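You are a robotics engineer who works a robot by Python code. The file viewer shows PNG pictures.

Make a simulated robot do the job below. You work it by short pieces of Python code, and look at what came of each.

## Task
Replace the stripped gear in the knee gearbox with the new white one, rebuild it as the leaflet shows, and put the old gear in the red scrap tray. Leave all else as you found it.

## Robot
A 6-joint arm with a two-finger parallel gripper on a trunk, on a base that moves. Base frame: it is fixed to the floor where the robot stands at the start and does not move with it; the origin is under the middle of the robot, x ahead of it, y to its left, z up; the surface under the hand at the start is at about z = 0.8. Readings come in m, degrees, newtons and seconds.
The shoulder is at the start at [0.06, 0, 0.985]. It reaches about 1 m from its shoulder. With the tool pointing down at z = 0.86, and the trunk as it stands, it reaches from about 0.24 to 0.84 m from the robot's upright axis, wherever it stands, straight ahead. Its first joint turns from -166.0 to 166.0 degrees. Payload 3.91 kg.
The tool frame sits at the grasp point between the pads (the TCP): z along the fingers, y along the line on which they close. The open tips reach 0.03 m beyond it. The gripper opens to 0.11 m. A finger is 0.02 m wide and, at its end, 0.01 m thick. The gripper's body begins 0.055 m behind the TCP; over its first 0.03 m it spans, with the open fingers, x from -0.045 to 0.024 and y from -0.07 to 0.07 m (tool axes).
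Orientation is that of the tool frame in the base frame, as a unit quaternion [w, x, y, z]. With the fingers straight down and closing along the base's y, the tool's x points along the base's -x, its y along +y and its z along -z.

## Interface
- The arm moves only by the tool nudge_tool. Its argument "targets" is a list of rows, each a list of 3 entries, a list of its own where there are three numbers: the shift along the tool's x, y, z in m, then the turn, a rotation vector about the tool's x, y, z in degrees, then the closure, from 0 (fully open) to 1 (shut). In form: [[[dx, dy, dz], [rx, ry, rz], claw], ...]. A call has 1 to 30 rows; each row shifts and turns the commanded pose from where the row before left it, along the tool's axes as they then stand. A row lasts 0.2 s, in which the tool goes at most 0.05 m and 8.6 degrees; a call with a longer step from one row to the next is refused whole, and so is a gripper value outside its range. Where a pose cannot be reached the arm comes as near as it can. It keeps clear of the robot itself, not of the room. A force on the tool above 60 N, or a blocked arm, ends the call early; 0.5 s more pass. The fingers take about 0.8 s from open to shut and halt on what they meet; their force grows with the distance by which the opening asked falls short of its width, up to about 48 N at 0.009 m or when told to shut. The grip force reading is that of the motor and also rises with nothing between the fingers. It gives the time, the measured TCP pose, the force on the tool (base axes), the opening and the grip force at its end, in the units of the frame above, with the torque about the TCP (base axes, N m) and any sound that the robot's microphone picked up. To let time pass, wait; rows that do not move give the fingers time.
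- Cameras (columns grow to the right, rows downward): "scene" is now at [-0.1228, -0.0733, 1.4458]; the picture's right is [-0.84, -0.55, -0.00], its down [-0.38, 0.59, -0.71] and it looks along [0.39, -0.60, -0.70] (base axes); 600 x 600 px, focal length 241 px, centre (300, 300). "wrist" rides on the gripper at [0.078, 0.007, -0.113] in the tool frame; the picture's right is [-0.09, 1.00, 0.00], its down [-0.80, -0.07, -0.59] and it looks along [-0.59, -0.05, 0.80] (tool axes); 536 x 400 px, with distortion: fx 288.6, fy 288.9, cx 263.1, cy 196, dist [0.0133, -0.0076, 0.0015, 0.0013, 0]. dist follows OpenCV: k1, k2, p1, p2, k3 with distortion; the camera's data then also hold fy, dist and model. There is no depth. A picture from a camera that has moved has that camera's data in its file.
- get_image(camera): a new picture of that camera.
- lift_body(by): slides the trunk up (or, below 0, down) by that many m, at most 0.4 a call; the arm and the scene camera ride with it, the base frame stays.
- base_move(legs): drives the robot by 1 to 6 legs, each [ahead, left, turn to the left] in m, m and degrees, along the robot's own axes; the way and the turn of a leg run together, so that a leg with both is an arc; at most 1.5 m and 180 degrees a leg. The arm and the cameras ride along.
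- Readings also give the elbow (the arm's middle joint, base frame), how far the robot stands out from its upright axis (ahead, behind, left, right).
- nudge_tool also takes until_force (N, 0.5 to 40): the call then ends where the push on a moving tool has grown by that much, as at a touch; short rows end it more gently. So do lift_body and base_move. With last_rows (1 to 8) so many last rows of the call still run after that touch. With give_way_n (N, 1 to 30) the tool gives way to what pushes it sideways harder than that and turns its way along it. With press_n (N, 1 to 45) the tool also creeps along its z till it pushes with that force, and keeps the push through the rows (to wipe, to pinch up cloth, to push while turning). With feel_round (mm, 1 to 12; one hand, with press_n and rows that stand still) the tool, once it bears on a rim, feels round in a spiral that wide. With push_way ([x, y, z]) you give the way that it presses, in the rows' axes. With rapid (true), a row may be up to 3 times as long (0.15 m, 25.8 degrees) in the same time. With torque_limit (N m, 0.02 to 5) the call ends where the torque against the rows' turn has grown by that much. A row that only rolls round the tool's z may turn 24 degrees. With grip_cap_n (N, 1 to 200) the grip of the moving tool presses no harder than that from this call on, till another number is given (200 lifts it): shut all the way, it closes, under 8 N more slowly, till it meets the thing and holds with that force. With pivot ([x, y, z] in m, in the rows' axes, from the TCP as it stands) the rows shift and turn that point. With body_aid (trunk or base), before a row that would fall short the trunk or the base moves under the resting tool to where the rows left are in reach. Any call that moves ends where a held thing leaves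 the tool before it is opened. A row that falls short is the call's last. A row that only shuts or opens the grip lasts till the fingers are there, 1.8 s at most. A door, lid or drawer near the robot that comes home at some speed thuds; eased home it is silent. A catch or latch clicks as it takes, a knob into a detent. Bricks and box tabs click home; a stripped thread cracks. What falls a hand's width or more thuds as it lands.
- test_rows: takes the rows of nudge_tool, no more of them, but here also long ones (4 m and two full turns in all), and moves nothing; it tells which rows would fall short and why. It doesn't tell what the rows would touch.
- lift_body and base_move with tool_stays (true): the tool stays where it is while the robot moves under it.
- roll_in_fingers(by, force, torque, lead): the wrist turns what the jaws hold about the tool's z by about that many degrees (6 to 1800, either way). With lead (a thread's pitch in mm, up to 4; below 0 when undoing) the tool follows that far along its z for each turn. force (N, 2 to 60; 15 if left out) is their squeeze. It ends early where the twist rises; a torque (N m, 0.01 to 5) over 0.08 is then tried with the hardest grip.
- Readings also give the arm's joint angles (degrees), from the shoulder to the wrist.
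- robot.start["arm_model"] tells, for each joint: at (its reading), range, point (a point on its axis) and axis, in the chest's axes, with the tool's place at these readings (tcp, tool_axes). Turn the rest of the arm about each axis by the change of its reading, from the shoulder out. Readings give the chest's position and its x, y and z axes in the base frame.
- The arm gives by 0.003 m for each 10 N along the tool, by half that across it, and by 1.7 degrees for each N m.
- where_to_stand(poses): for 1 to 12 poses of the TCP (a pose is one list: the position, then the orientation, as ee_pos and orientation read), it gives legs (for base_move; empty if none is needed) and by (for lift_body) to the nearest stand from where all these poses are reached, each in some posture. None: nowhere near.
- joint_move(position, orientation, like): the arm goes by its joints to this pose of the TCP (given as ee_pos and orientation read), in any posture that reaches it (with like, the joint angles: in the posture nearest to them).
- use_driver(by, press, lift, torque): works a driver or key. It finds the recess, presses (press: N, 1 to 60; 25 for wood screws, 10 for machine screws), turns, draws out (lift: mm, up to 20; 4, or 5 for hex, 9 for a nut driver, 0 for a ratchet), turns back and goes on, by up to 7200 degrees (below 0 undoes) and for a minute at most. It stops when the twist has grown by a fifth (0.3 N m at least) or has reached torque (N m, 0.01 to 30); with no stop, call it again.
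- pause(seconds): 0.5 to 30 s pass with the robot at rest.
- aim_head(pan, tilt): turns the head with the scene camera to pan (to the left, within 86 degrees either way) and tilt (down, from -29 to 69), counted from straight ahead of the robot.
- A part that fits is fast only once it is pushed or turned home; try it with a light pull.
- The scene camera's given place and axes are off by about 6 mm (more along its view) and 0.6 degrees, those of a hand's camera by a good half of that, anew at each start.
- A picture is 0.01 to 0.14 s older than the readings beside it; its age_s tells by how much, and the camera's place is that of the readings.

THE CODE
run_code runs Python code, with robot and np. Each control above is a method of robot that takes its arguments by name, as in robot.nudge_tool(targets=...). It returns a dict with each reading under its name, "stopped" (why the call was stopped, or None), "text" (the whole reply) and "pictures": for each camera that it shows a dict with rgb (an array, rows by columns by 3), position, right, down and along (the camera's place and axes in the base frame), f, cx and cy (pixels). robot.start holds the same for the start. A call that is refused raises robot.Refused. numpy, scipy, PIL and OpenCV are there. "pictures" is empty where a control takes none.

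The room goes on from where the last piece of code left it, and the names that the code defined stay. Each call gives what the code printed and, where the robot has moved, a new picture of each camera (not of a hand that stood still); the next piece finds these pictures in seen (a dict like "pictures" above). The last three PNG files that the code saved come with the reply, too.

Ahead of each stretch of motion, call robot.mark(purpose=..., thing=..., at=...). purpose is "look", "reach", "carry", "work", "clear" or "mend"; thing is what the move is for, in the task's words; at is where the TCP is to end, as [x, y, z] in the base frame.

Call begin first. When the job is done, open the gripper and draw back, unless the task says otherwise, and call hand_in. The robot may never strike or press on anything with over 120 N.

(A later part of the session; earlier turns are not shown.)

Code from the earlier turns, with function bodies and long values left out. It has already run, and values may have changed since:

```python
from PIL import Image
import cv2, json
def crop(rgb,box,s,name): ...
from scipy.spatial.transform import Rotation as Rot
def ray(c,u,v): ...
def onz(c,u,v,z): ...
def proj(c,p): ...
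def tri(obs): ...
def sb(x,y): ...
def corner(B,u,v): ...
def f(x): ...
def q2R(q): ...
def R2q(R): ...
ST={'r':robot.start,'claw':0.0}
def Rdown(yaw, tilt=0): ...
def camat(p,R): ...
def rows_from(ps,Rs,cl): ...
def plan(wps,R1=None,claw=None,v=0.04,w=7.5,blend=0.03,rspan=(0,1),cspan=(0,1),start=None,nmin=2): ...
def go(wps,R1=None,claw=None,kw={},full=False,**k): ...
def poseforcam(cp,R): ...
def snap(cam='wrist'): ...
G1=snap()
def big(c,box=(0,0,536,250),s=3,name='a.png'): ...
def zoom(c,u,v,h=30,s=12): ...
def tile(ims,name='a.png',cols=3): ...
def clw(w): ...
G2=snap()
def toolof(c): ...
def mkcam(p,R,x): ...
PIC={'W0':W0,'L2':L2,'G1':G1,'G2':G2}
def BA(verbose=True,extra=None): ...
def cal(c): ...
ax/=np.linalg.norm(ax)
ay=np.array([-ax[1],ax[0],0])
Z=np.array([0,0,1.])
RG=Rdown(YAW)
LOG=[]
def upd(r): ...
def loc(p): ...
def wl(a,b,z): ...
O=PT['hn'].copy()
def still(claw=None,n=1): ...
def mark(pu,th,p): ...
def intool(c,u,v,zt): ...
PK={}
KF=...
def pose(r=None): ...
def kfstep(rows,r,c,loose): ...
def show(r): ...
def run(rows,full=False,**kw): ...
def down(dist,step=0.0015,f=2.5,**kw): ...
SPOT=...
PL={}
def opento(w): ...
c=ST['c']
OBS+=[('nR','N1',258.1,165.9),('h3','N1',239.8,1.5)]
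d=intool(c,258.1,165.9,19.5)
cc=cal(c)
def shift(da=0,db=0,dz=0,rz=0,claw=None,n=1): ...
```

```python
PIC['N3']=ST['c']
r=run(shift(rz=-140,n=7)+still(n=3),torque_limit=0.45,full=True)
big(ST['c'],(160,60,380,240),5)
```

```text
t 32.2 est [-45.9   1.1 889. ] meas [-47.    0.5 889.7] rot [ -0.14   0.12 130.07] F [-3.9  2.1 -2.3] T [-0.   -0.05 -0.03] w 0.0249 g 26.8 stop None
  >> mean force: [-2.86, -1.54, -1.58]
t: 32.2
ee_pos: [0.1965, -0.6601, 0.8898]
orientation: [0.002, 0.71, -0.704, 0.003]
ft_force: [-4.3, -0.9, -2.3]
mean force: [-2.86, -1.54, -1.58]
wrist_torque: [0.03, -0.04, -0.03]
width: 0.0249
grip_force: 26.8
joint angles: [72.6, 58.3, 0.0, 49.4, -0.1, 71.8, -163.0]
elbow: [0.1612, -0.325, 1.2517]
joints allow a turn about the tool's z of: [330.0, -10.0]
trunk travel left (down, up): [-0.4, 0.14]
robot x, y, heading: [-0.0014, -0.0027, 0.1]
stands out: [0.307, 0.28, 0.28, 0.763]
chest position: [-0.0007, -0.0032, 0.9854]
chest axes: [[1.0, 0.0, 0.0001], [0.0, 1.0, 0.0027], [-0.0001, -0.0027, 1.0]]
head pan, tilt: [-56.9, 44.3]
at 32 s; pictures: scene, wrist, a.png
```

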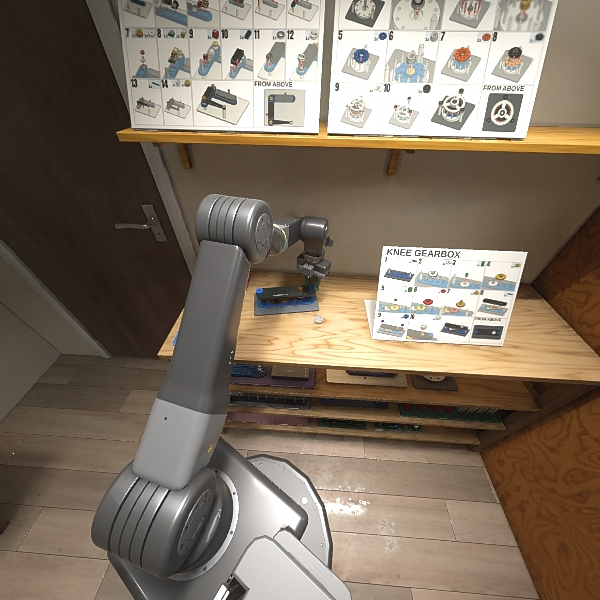

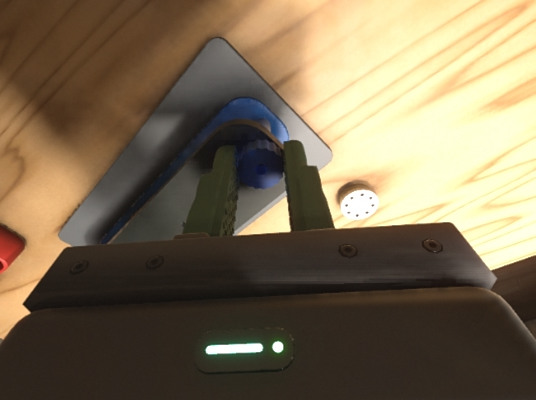

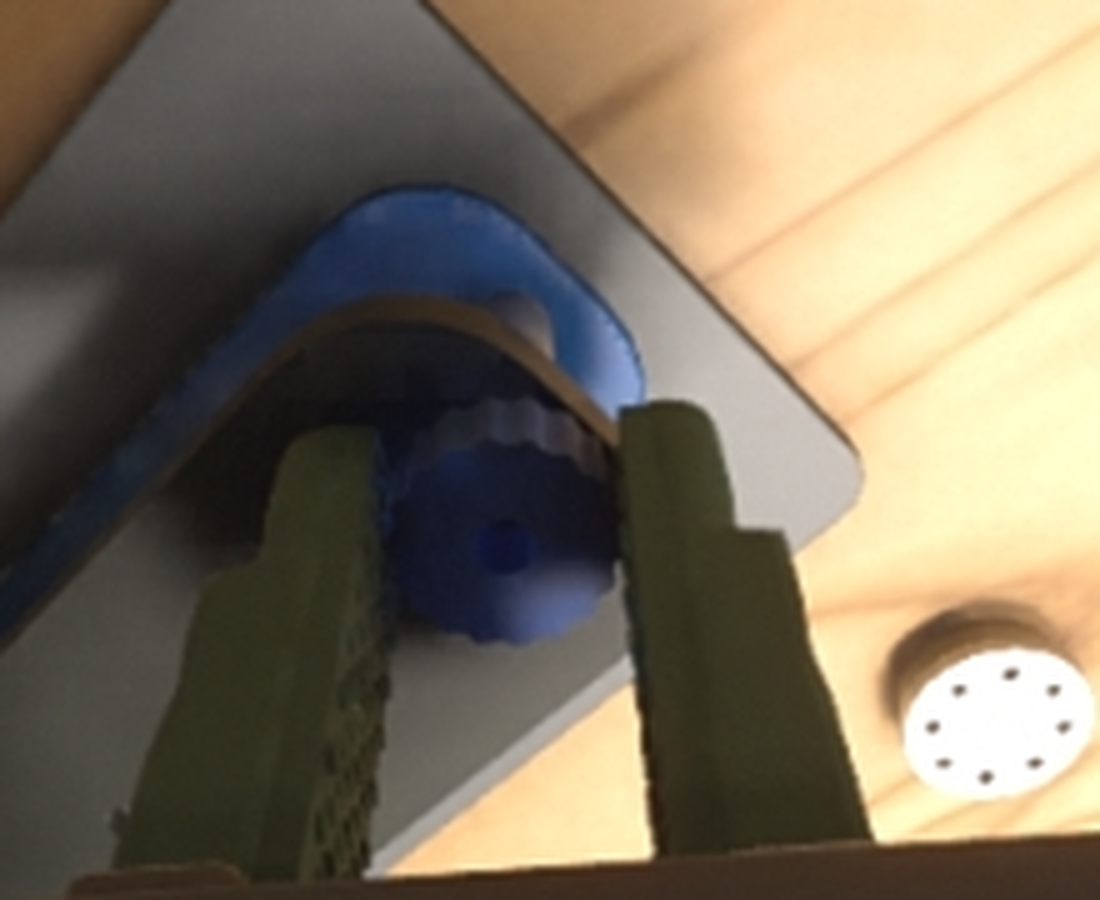

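```python
def roll(deg,dz=0,da=0,db=0):
    n=int(np.ceil(abs(deg)/23.5));return shift(da,db,dz,rz=deg,n=n)
r=run(opento(0.033))
r=run(roll(320,da=-0.4)+still(1.0),grip_cap_n=22)
r=run(roll(-320,dz=2.6)+still(n=3),torque_limit=0.45)
big(ST['c'],(160,60,380,240),5)
```

```text
t 33.6 est [-46.1   0.9 889.3] meas [-46.8   0.3 890.1] rot [ -0.2    0.11 130.01] F [-0.2  0.4 -0.5] T [ 0.02  0.04 -0.02] w 0.0331 g 0.0 stop None
  >> mean force: [-0.47, -0.17, -2.44]
  (off by [-0.2  1.7 -2.4] )
t 37.9 est [-45.5   2.1 887. ] meas [-45.5   2.3 886.9] rot [-0.18  0.   90.03] F [-4.2  2.5  2.6] T [-0.01 -0.06  0.1 ] w 0.0245 g 23.2 stop None
t 41.4 est [-45.3   2.2 888.9] meas [-44.7   2.  888.2] rot [ -0.14   0.11 129.99] F [-1.7  3.4 -3. ] T [-0.07  0.01  0.  ] w 0.0244 g 22.6 stop None
  >> mean force: [-3.72, 0.74, -2.69]
at 41 s; pictures: scene, wrist, a.png
```

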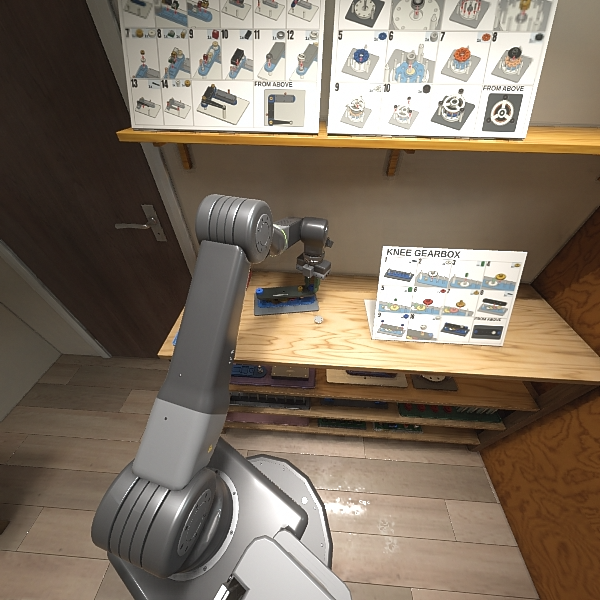

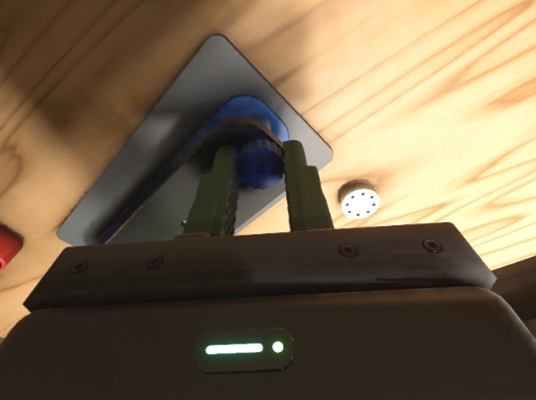

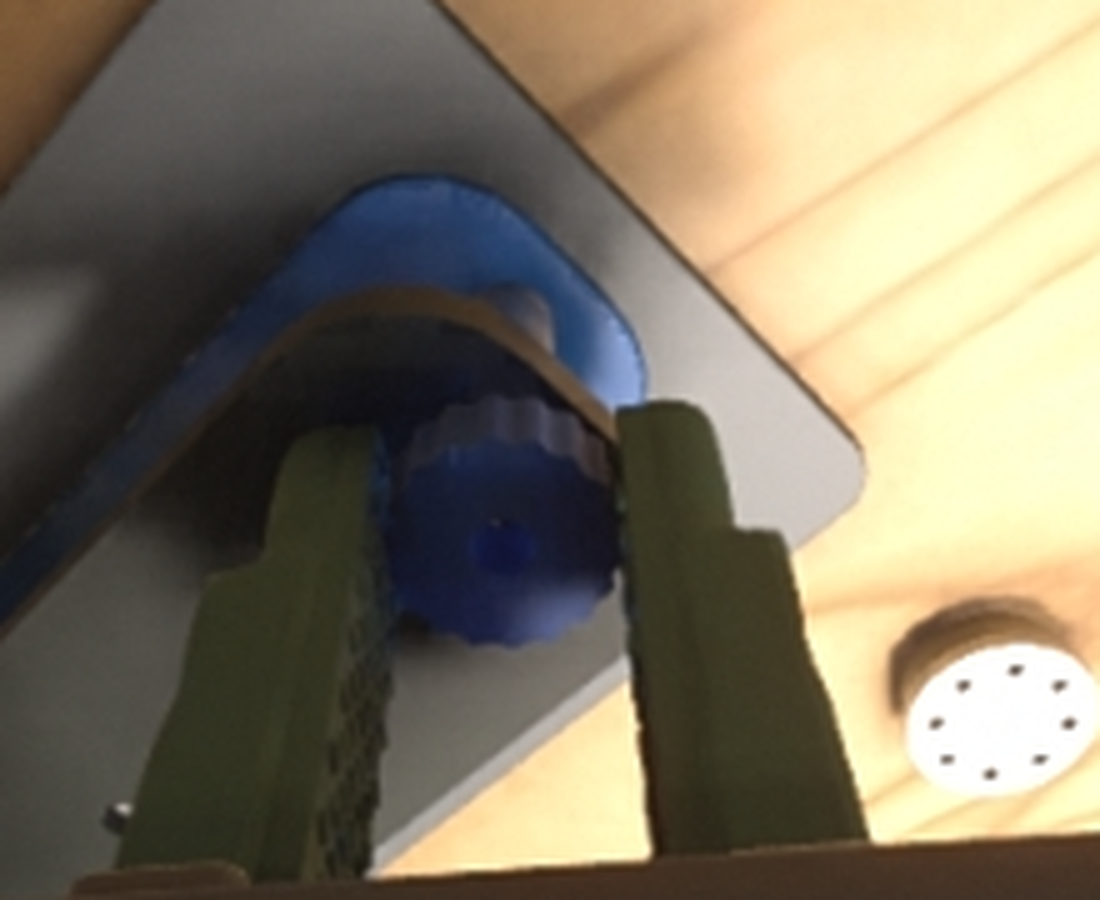

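```python
def enh(im,g=0.6): return Image.fromarray((255*(np.array(im)/255.)**g).astype(np.uint8))
for i,(rr,c) in enumerate(LOG): print(i,rr['t'],np.round(loc((toolof(c)[0]+rr['ee_pos'])/2),1),rr['chest position'],rr['width'],rr.get('mean force'))
idx=[8,10,11,12,13,16,15,14]
tile([enh(zoom(LOG[i][1],260,158,34,6)) for i in idx if i<len(LOG)],cols=4)
```

```text
0 11.5 [ -3.6  -1.9 924.8] [-0.0003, -0.0036, 0.9851] 0.0458 None
1 12.7 [  0.8  -0.6 893.1] [-0.0003, -0.0034, 0.9851] 0.0458 None
2 13.9 [ -0.4  -1.4 894. ] [-0.0005, -0.0035, 0.9851] 0.0308 [-0.89, 0.01, 0.2]
3 15.4 [  0.9   0.2 912.3] [-0.0003, -0.0034, 0.9851] 0.0308 None
4 17.0 [-57.2 108.8 844.6] [-0.0007, -0.0034, 0.9851] 0.0308 None
5 19.8 [-54.1 108.8 831.8] [-0.0007, -0.0034, 0.985] 0.0308 None
6 20.6 [-54.2 108.5 831.6] [-0.0007, -0.0033, 0.9851] 0.0407 [0.41, 0.07, -0.08]
7 22.4 [-46.6  -1.5 888.8] [-0.0004, -0.0036, 0.9851] 0.0407 None
8 23.9 [-44.1  -0.4 889. ] [-0.0003, -0.0036, 0.9851] 0.0249 None
9 25.4 [-41.5  -0.8 903.2] [0.0018, -0.0033, 0.9855] 0.0249 None
10 27.5 [-45.1   1.1 889.3] [-0.0009, -0.0032, 0.9854] 0.0249 [-4.29, -3.99, -7.51]
11 28.2 [-45.1   1.1 889.1] [-0.0009, -0.0028, 0.9855] 0.0249 [-3.19, -2.99, -4.94]
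12 30.1 [-45.3   1.7 889.5] [-0.0008, -0.0032, 0.9854] 0.0249 [-4.51, 0.59, -3.91]
13 32.2 [-47.    0.5 889.7] [-0.0007, -0.0032, 0.9854] 0.0249 [-2.86, -1.54, -1.58]
14 33.6 [-46.8   0.3 890.1] [-0.0004, -0.003, 0.9854] 0.0331 [-0.47, -0.17, -2.44]
15 37.9 [-45.5   2.3 886.9] [-0.0009, -0.0029, 0.9854] 0.0245 None
16 41.4 [-44.7   2.  888.2] [-0.0008, -0.003, 0.9854] 0.0244 [-3.72, 0.74, -2.69]
at 41 s; pictures: a.png
```

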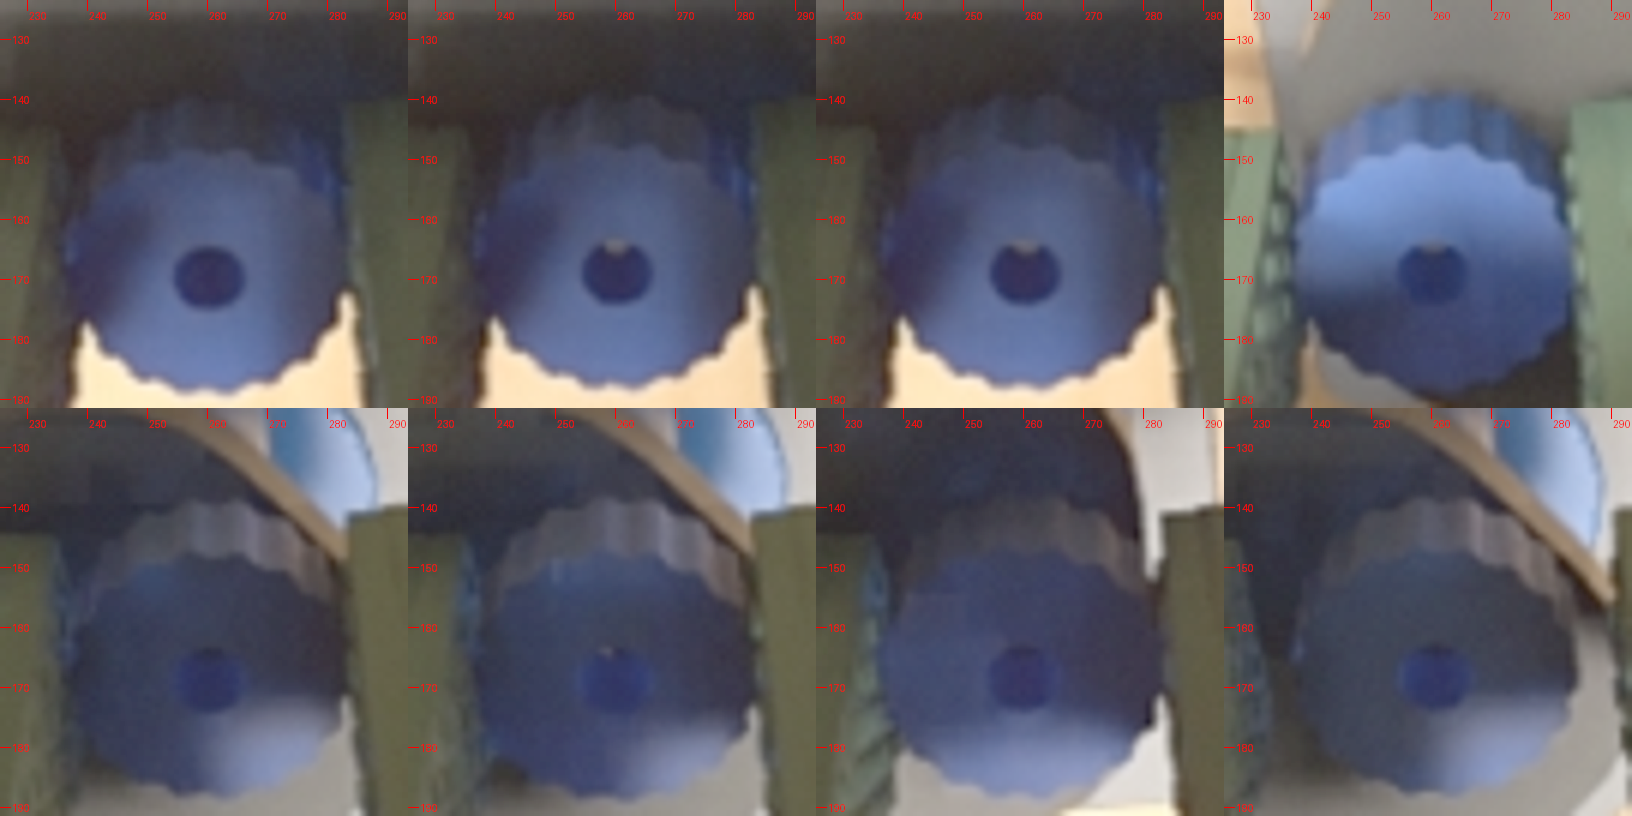

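```python
def after(r,claw=None):
    c=snap();ST['r']=r;ST['c']=c
    pc,Rc=toolof(c);pr,Rr=pose(r)
    KF['p']=(pc+pr)/2;KF['R']=Rc@Rot.from_rotvec(Rot.from_matrix(Rc.T@Rr).as_rotvec()/2).as_matrix();KF['P']=np.ones(3)*0.5e-3**2;KF['Q']=0.14**2
    ST['claw']=claw if claw is not None else (1.0 if r['grip_force']>5 else clw(r['width']))
    c['kf']=pose();c['w']=r['width'];LOG.append((r,c));show(r);print(r['joint angles'])
r=robot.roll_in_fingers(by=-1080,force=18,lead=-2)
after(r)
big(ST['c'],(160,60,380,240),5)
```

```text
t 114.0 est [-46.9   1.3 891.5] meas [-46.9   1.3 891.5] rot [  0.51  -0.1  139.12] F [ 0.7 -0.1  0.1] T [-0.    0.03 -0.03] w 0.0385 g 0.0 stop None
  >> mean force: [0.08, -0.11, -0.32]
  >> fingers rolled: -890.0
  >> strokes: 6
[72.8, 58.4, 0.0, 48.7, 0.2, 73.1, -154.1]
at 114 s; pictures: scene, wrist, a.png
```

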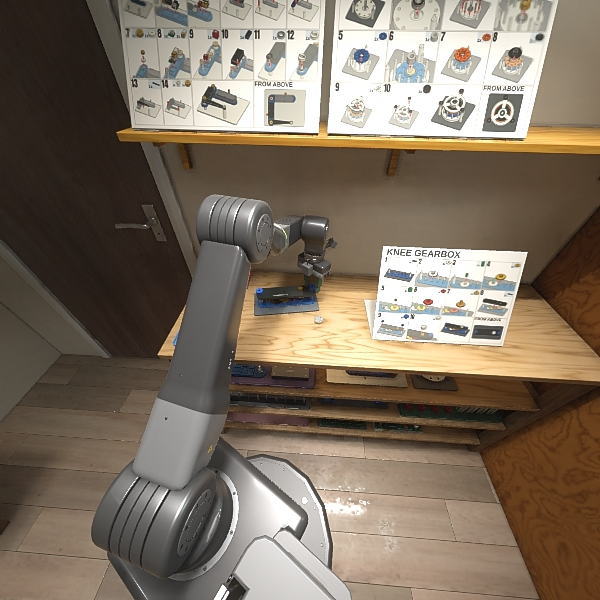

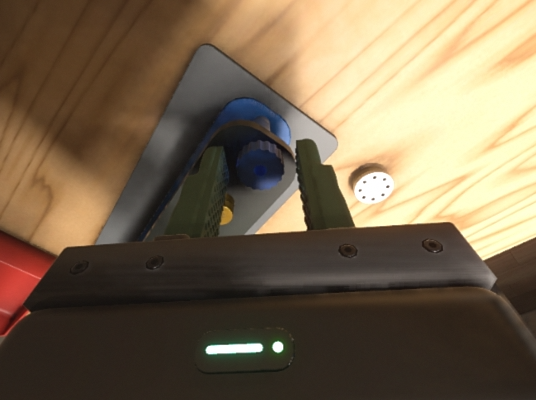

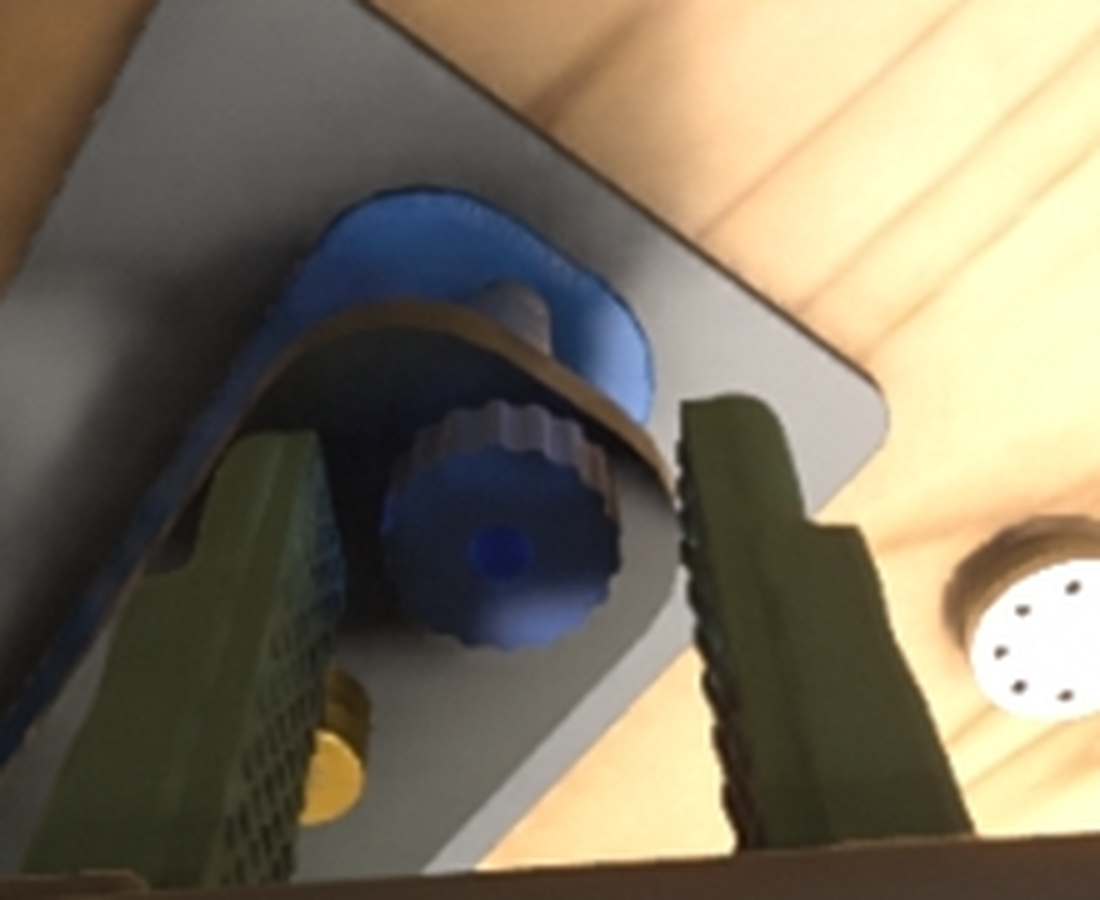

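```python
def rect(c,a0,a1,b0,b1,z,s=10,g=0.7,calib=True):
    cc=cal(c) if calib else c
    A,B=np.meshgrid(np.arange(a0,a1,1/s),np.arange(b1,b0,-1/s))
    pts=np.array([O[0],O[1],0])+A.reshape(-1,1)*ax/1000+B.reshape(-1,1)*ay/1000+Z*z/1000
    q=(pts-cc['position'])@np.stack([cc['right'],cc['down'],cc['along']],1)
    x,y=q[:,0]/q[:,2],q[:,1]/q[:,2];k1,k2,p1,p2,_=cc['dist'];r2=x*x+y*y;f=1+k1*r2+k2*r2*r2
    u=cc['cx']+cc['f']*(x*f+2*p1*x*y+p2*(r2+2*x*x));v=cc['cy']+cc['fy']*(y*f+p1*(r2+2*y*y)+2*p2*x*y)
    im=cv2.remap(np.ascontiguousarray(c['rgb']),u.reshape(A.shape).astype(np.float32),v.reshape(A.shape).astype(np.float32),cv2.INTER_CUBIC)
    im=enh(im,g)
    from PIL import ImageDraw
    d=ImageDraw.Draw(im)
    for a in range(int(np.ceil(a0/10))*10,int(a1),10):
        for b in range(int(np.ceil(b0/10))*10,int(b1),10):
            X,Y=(a-a0)*s,(b1-b)*s;d.line([X-3,Y,X+3,Y],fill=(255,0,0));d.line([X,Y-3,X,Y+3],fill=(255,0,0))
        d.text(((a-a0)*s,2),str(a),fill=(255,0,0))
    for b in range(int(np.ceil(b0/10))*10,int(b1),10): d.text((2,(b1-b)*s),str(b),fill=(255,0,0))
    return im
tile([rect(c,-75,-15,-35,35,854.8,s=8) for c in (G1,G2,LOG[12][1],LOG[14][1],LOG[16][1],LOG[17][1])])
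for i,(u,v) in ((7,(258.1,165.9)),(8,(260.3,169.8)),(11,(259.9,168.9)),(12,(260.2,169)),(14,(260.3,168.3)),(15,(260,168.7)),(16,(259.3,168.7)),(17,(260,170.1))):
    cc=cal(LOG[i][1]);print(i,loc(onz(cc,u,v,0.869)),loc(onz(cc,u,v,0.873)))
```

```text
7 [-45.1858   0.7673 869.    ] [-42.8669   0.4656 873.    ]
8 [-45.4247   0.3582 869.    ] [-43.0256   0.0954 873.    ]
11 [-45.5343   1.3731 869.    ] [-43.13     1.1167 873.    ]
12 [-45.3015   1.3121 869.    ] [-45.032    3.7133 873.    ]
14 [-46.8239   0.6816 869.    ] [-48.5154  -0.9588 873.    ]
15 [-45.9033   2.0357 869.    ] [-46.1593  -0.3539 873.    ]
16 [-45.6453   2.1812 869.    ] [-47.3931   0.5398 873.    ]
17 [-44.4411   3.9737 869.    ] [-46.4713   2.5809 873.    ]
at 114 s; pictures: a.png
```

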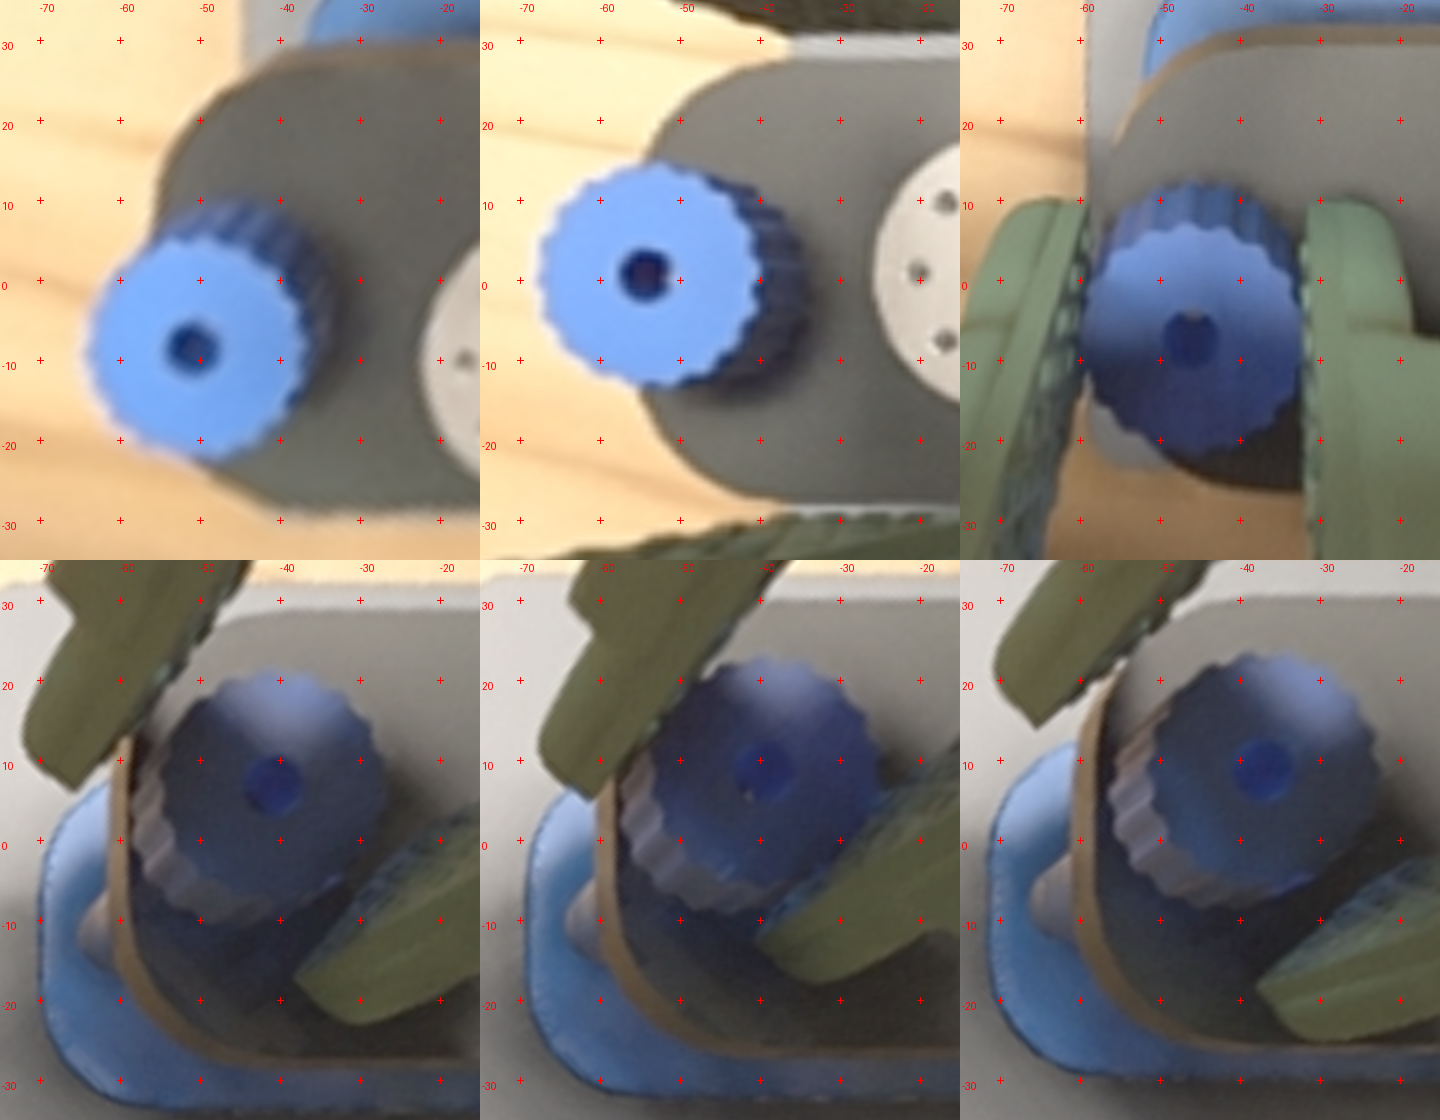

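```python
d=intool(ST['c'],260,170.1,19);print(d)
def undo_stroke(back,turn=320,lead=1.0,pull=1.3,dz0=0,da=0,db=0,w=None):
    if w: run(opento(w))
    run(roll(back,dz=dz0,da=da,db=db)+still(1.0),grip_cap_n=20)
    return run(roll(-turn,dz=lead*turn/360+pull)+still(n=3),torque_limit=0.45)
dw=KF['R']@np.array([d[0],d[1],0])
r=undo_stroke(314,da=dw@ax,db=dw@ay)
tile([enh(zoom(ST['c'],260,150,60,6)),rect(ST['c'],-75,-15,-35,35,854.8,s=10)])
```

```text
[-1.0065 -0.2344 19.    ]
t 118.3 est [-46.5   1.3 891.7] meas [-47.    0.8 891.8] rot [ 0.47  0.18 93.09] F [-2.5 -0.8  0.3] T [-0.03  0.04  0.03] w 0.0255 g 12.4 stop None
t 121.8 est [-45.9   1.5 894.2] meas [-45.    1.9 894.7] rot [  0.48  -0.1  133.15] F [-0.4 -0.2  0.1] T [0.01 0.01 0.03] w 0.0254 g 17.9 stop None
  >> mean force: [-0.3, -0.39, -0.2]
at 122 s; pictures: scene, wrist, a.png
```

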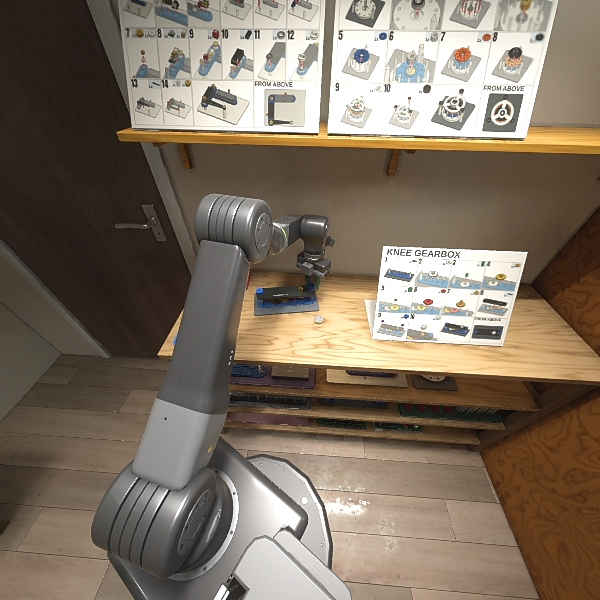

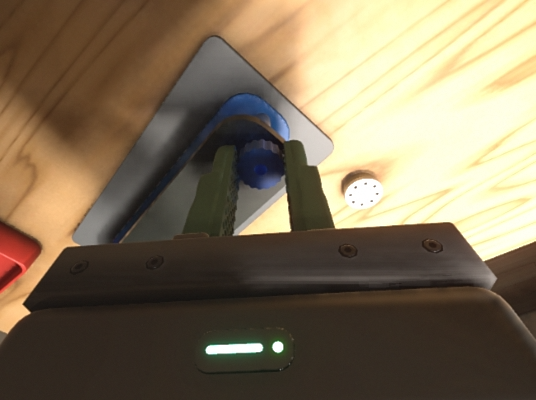

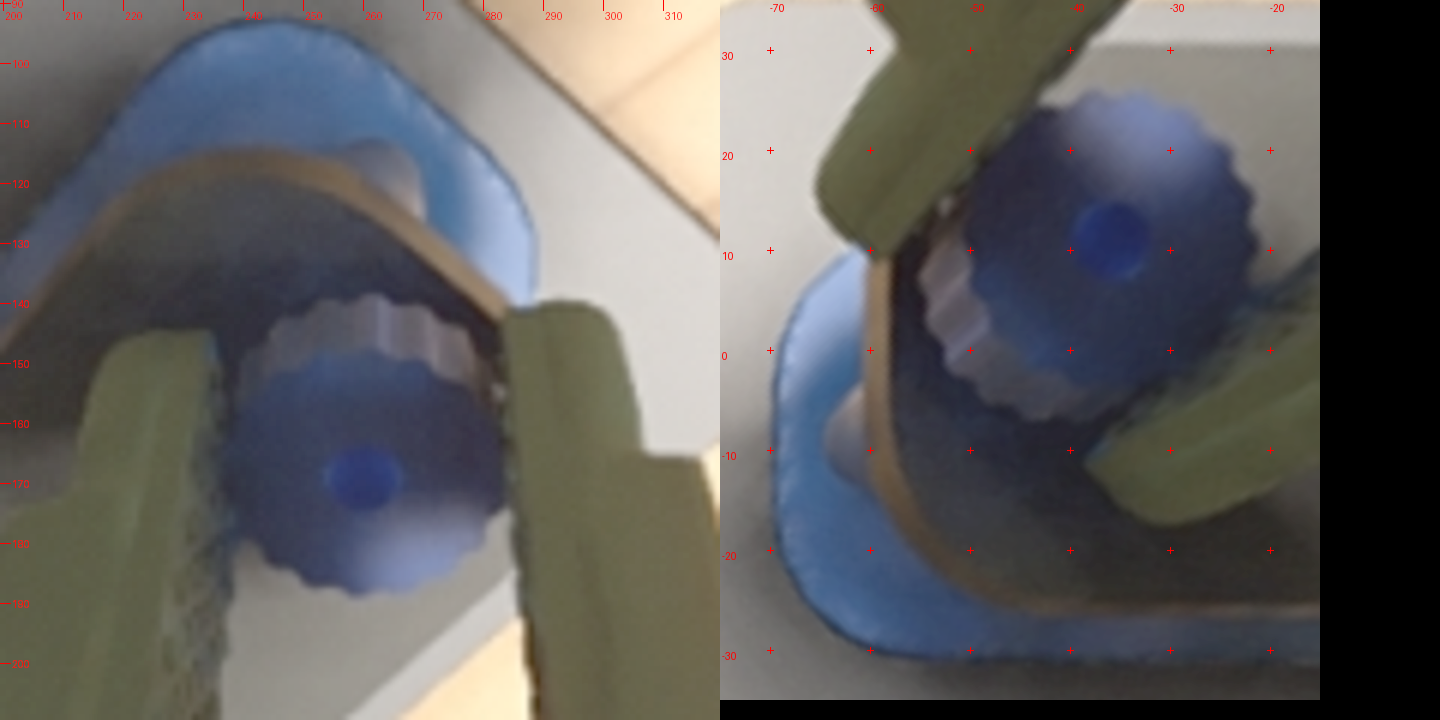

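```python
PK['nutR2']=(pose(),ST['c'])
a,b=SPOT['nutR'];mark('carry','blue thumb nut from the output end',wl(a,b,828))
r=run(shift(dz=14,n=4),until_force=4)
tile([enh(zoom(ST['c'],260,150,60,6)),rect(ST['c'],-75,-15,-35,35,854.8,s=10)])
```

```text
t 123.0 est [-45.6   1.7 908.7] meas [-44.7   2.2 910. ] rot [  0.44  -0.17 133.2 ] F [ 0.1 -1.4 -0.4] T [-0.01 -0.01  0.01] w 0.0254 g 18.4 stop None
at 123 s; pictures: scene, wrist, a.png
```

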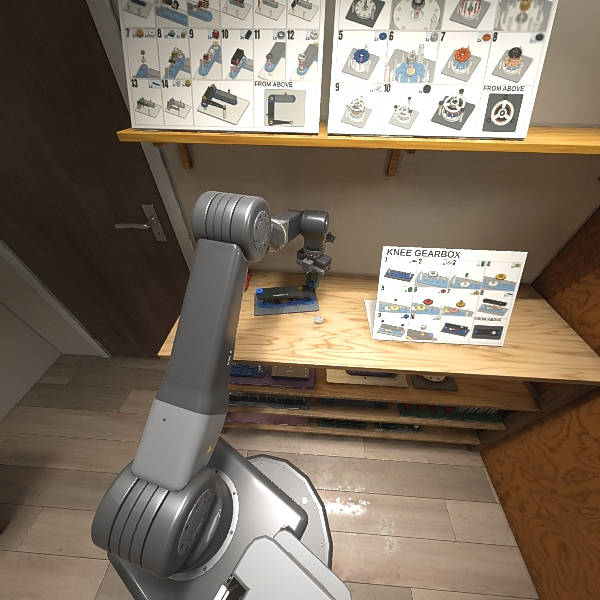

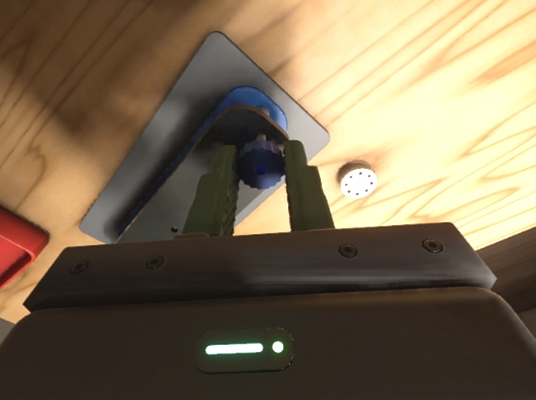

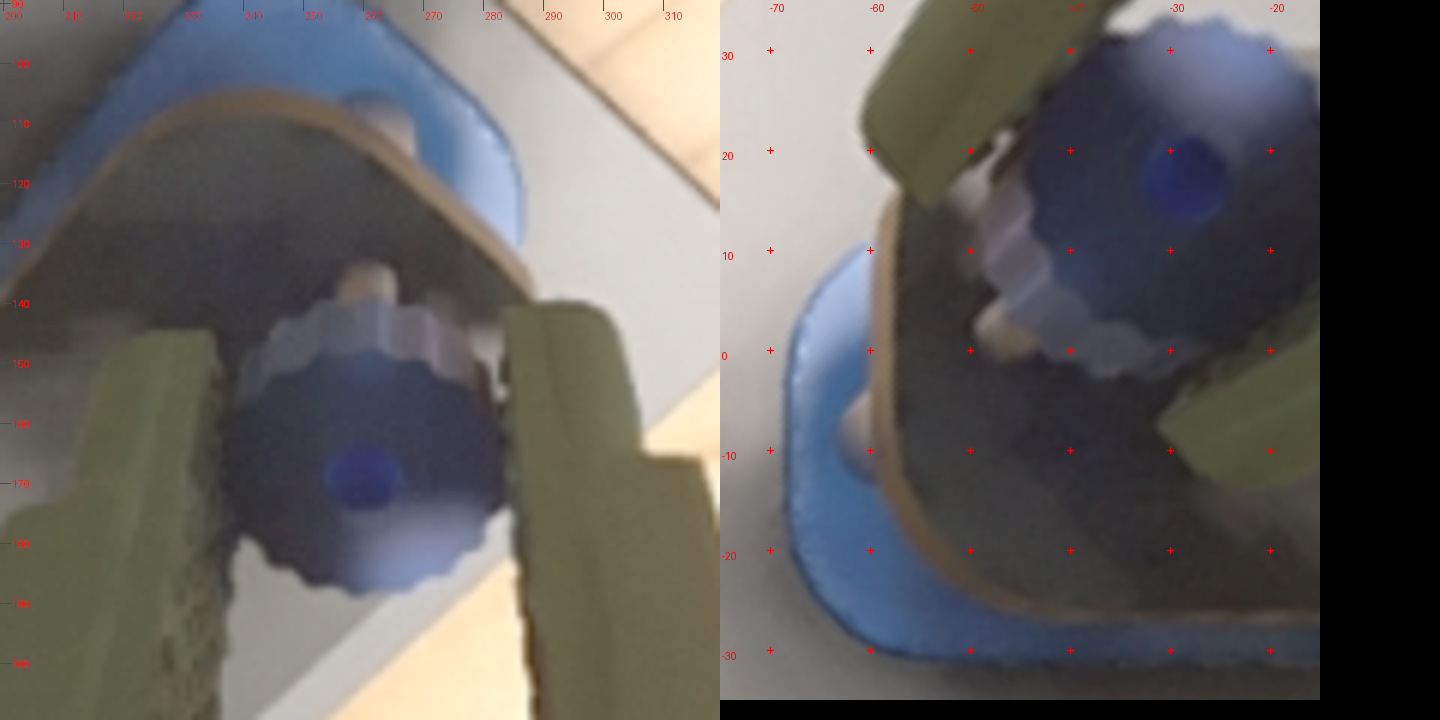

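```python
def yawof(R): # roll of the tool against RG in degrees, -180..180
    M=RG.T@R;return np.degrees(np.arctan2(M[1,0],M[0,0]))
def Rr(rot): return RG@Rot.from_euler('z',rot,degrees=True).as_matrix()
def planroll(wps,turn,claw=None,v=0.04,blend=0.03,rspan=(0,0.9),cspan=(0,1),w=22):
    # path with a long roll about the tool's z; the lean is levelled in the first row
    p,R=pose();r0=yawof(R)
    n=int(np.ceil(abs(turn)/w/(rspan[1]-rspan[0])))+1
    rows=plan(wps,R,claw,v=v,blend=blend,cspan=cspan,nmin=n+1);n=len(rows)
    ps=[p]
    for d,_,_ in rows: ps.append(ps[-1]+R@np.array(d))
    u=np.clip((np.arange(n+1)-1)/(n-1),0,1);fr=np.clip((u-rspan[0])/(rspan[1]-rspan[0]),0,1)
    Rs=[R]+[Rr(r0+turn*x) for x in fr[1:]]
    out=rows_from(ps,Rs,[ST['claw']]+[x[2] for x in rows])
    for o in out[1:]: o[1][0]=o[1][1]=0.0
    return out
a,b=SPOT['nutR']
rows=planroll([wl(-48,20,915),wl(a,b,895),wl(a,b,838)],360-yawof(pose()[1]),rspan=(0,0.8))
print(len(rows),robot.test_rows(targets=rows)['text'])
r=run(rows)
r=down(0.016)
big(ST['c'],(160,60,380,240),5)
```

```text
15 every row is in reach
Traceback (most recent call last):
  File "code29", line 20, in <module>
    r=run(rows)
  File "code17", line 28, in run
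    r=robot.nudge_tool(targets=rows,**kw); ST['claw']=rows[-1][2]
Refused: row 2 steps farther than a row can; nothing moved
at 123 s; pictures: scene, wrist
```

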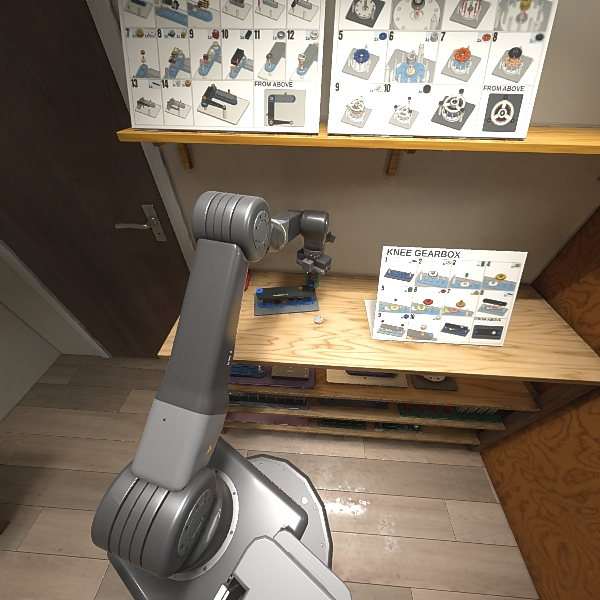

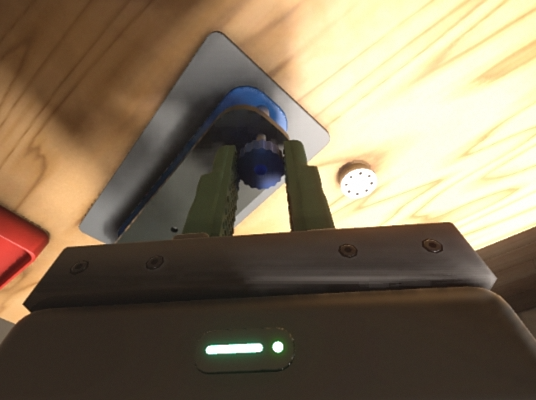

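```python
rows=planroll([wl(-48,20,915),wl(a,b,895),wl(a,b,838)],360-yawof(pose()[1]),rspan=(0,0.8),w=18)
r=run(rows,rapid=True)
r=down(0.016)
big(ST['c'],(160,60,380,240),5)
```

```text
t 127.0 est [-95.1 107.9 837.4] meas [-95.2 107.6 836.4] rot [-0.03 -0.01 -0.04] F [-0.5 -1.1 -0.3] T [-0.01  0.01  0.02] w 0.0254 g 18.2 stop None
t 128.7 est [-95.3 107.8 831.2] meas [-95.6 107.8 831.2] rot [-0.06 -0.   -0.11] F [-1.  -0.5  0.4] T [-0.02 -0.02  0.04] w 0.0254 g 18.7 stop stopped in row 6: the force on the tool changed by as much as was asked; the commanded pose now lies on the row's line, as far along as the tool got
  >> stopped in row 6: the force on the tool changed by as much as was asked; the commanded pose now lies on the row's line, as far along as the tool got
at 129 s; pictures: scene, wrist, a.png
```

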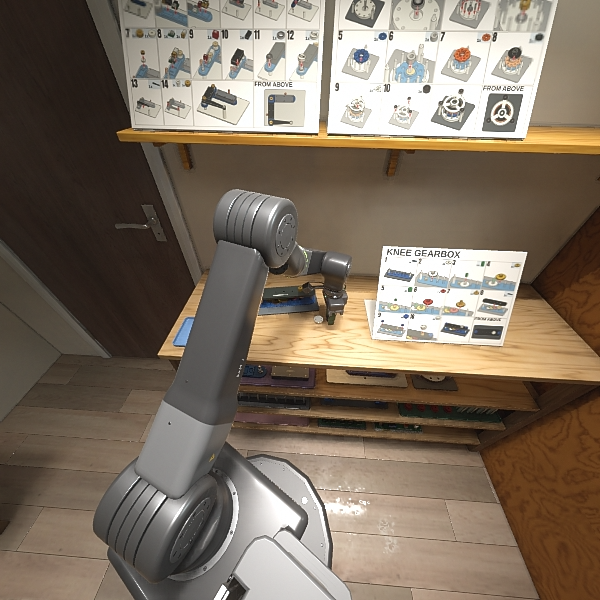

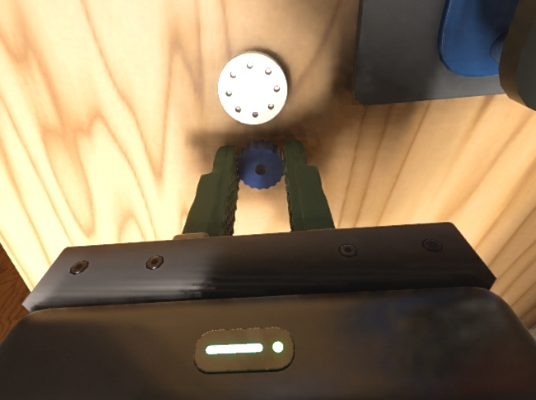

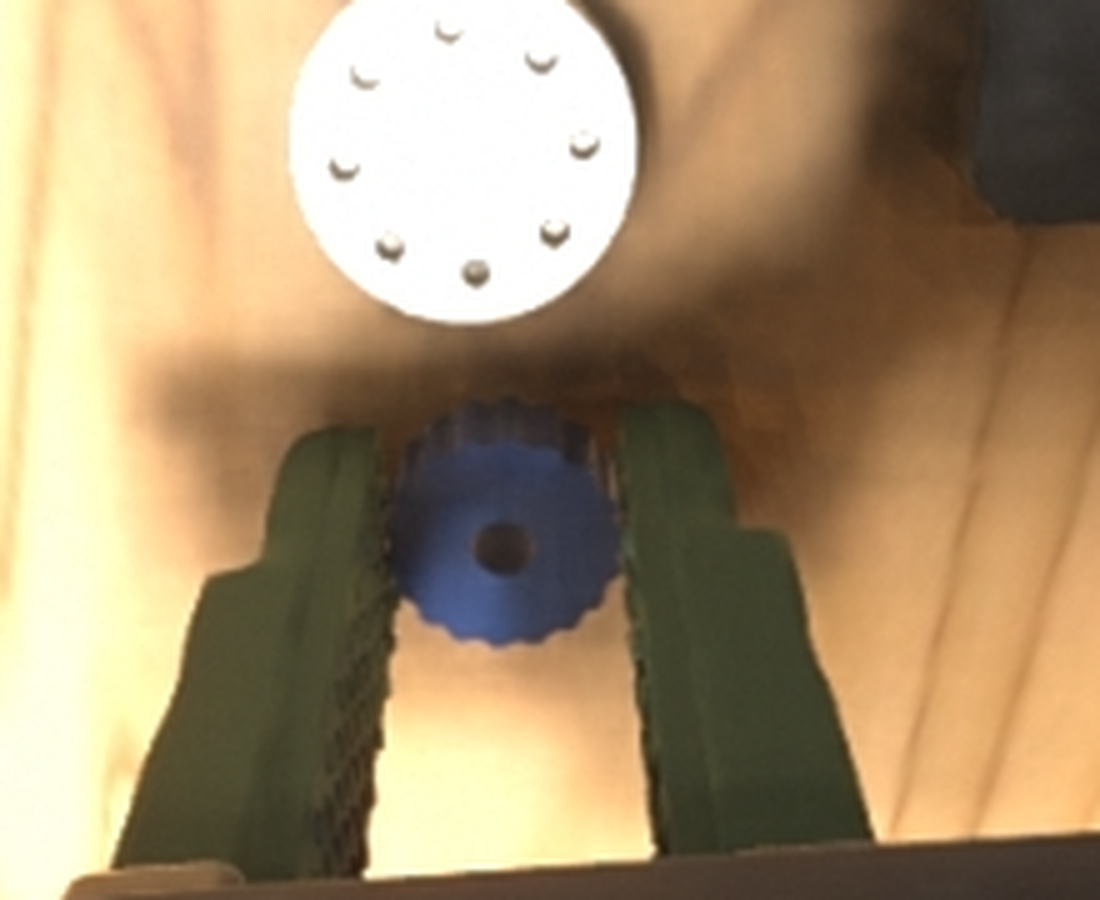

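```python
PL['nutR']=(pose(),ST['c'])
a,b=SPOT['nutR'];mark('clear','blue thumb nut from the output end',wl(a,b,870))
r=run(opento(0.036))
PL['nutR_open']=(pose(),ST['c'])
p=wl(146.8,0.3,888);mark('reach','blue thumb nut at the motor end',p)
r=go([wl(a,b,905),wl(146.8,0.3,935),p],Rr(78),blend=0.035,rspan=(0.1,0.9),w=8.4)
print(r['joint angles'])
tile([enh(zoom(c,260,160,40,5)) for c in (PL['horn'][1],PL['horn_open'][1],ST['c'],PL['nutR'][1],PL['nutR_open'][1])])
```

```text
t 129.4 est [-95.5 107.8 830.9] meas [-95.9 107.7 830.7] rot [-0.07  0.03 -0.15] F [0.5 0.1 0.6] T [-0.   -0.04 -0.01] w 0.0362 g 0.1 stop None
  >> mean force: [-0.02, -0.08, 0.33]
t 132.5 est [147.2  -0.1 887.4] meas [147.6  -0.5 887. ] rot [ 0.05  0.01 78.01] F [-0.2  0.3  0.2] T [ 0.02 -0.01 -0.01] w 0.0362 g 0.1 stop None
[55.7, 50.6, 0.0, 65.5, 0.1, 64.0, 161.9]
at 132 s; pictures: scene, wrist, a.png
```

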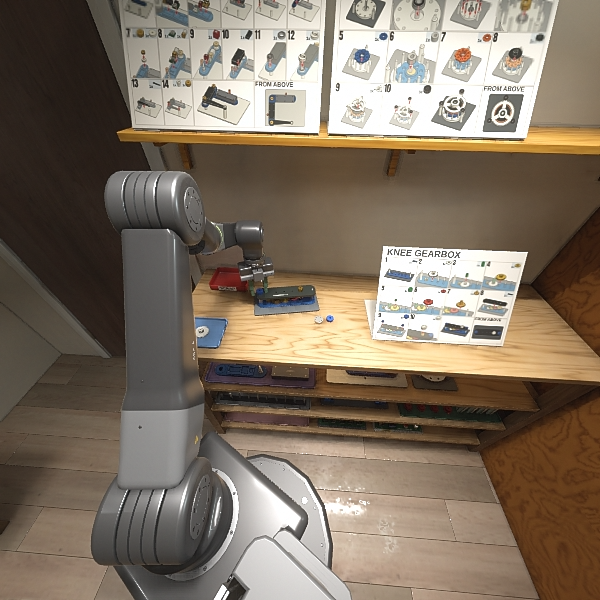

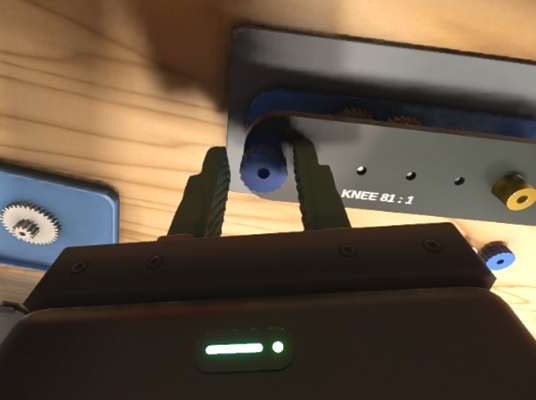

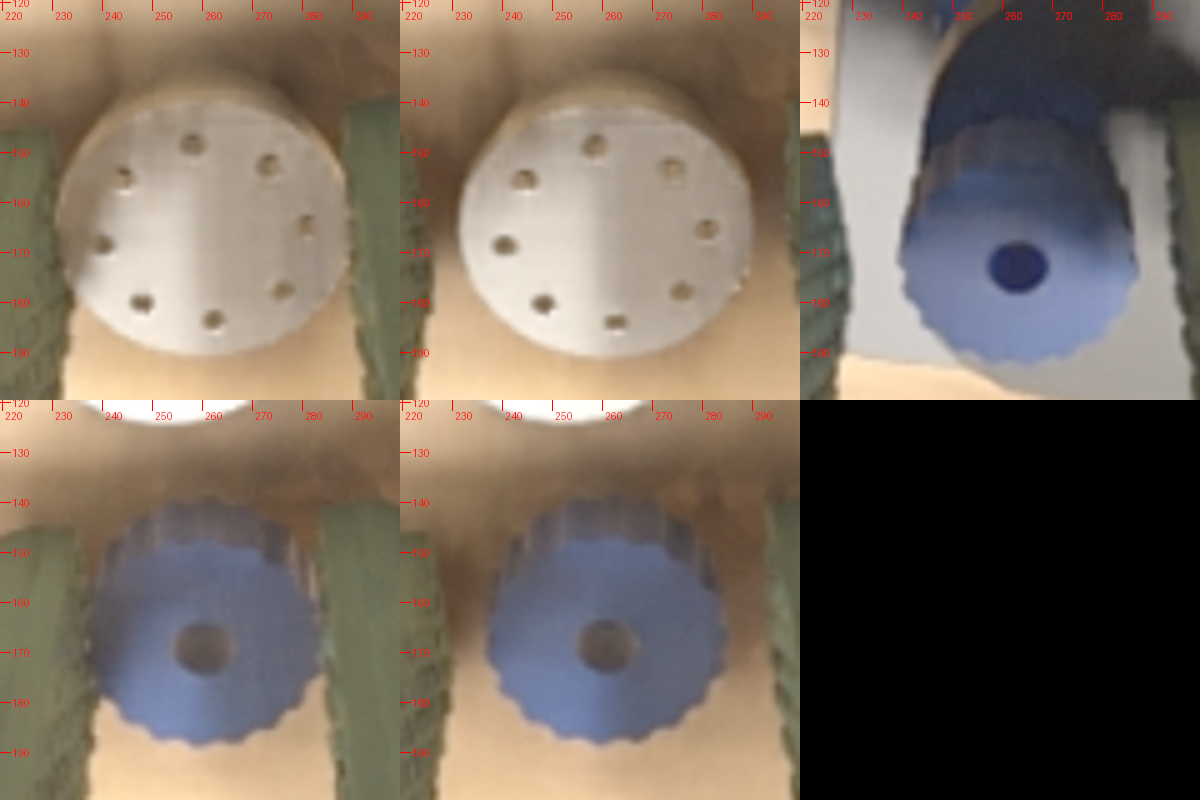

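```python
PIC['N5']=ST['c']
d=intool(ST['c'],263.1,173.0,18.4);print(d);dw=KF['R']@np.array([d[0],d[1],0])
mark('work','blue thumb nut at the motor end',wl(146,1.5,892))
r=run(shift(dw@ax,dw@ay,0.3)+still(1.0),grip_cap_n=22)
c0=ST['c']
r=run(roll(-322,dz=0.9)+still(n=2),torque_limit=0.45)
tile([enh(zoom(c,260,160,40,6)) for c in (c0,ST['c'])])
```

```text
[-2.6146  1.2958 18.4   ]
t 133.8 est [145.9   2.4 888.3] meas [146.8   2.9 889.3] rot [ 0.03  0.04 78.03] F [0.1 0.4 2.1] T [-0.02  0.04  0.01] w 0.0248 g 19.0 stop None
t 137.1 est [146.2   2.2 889.4] meas [146.8   1.8 889.9] rot [  0.     0.08 116.01] F [ 0.1  0.3 -0.2] T [-0.01  0.09 -0.01] w 0.0248 g 18.6 stop None
  >> mean force: [0.83, 0.27, 0.39]
at 137 s; pictures: scene, wrist, a.png
```

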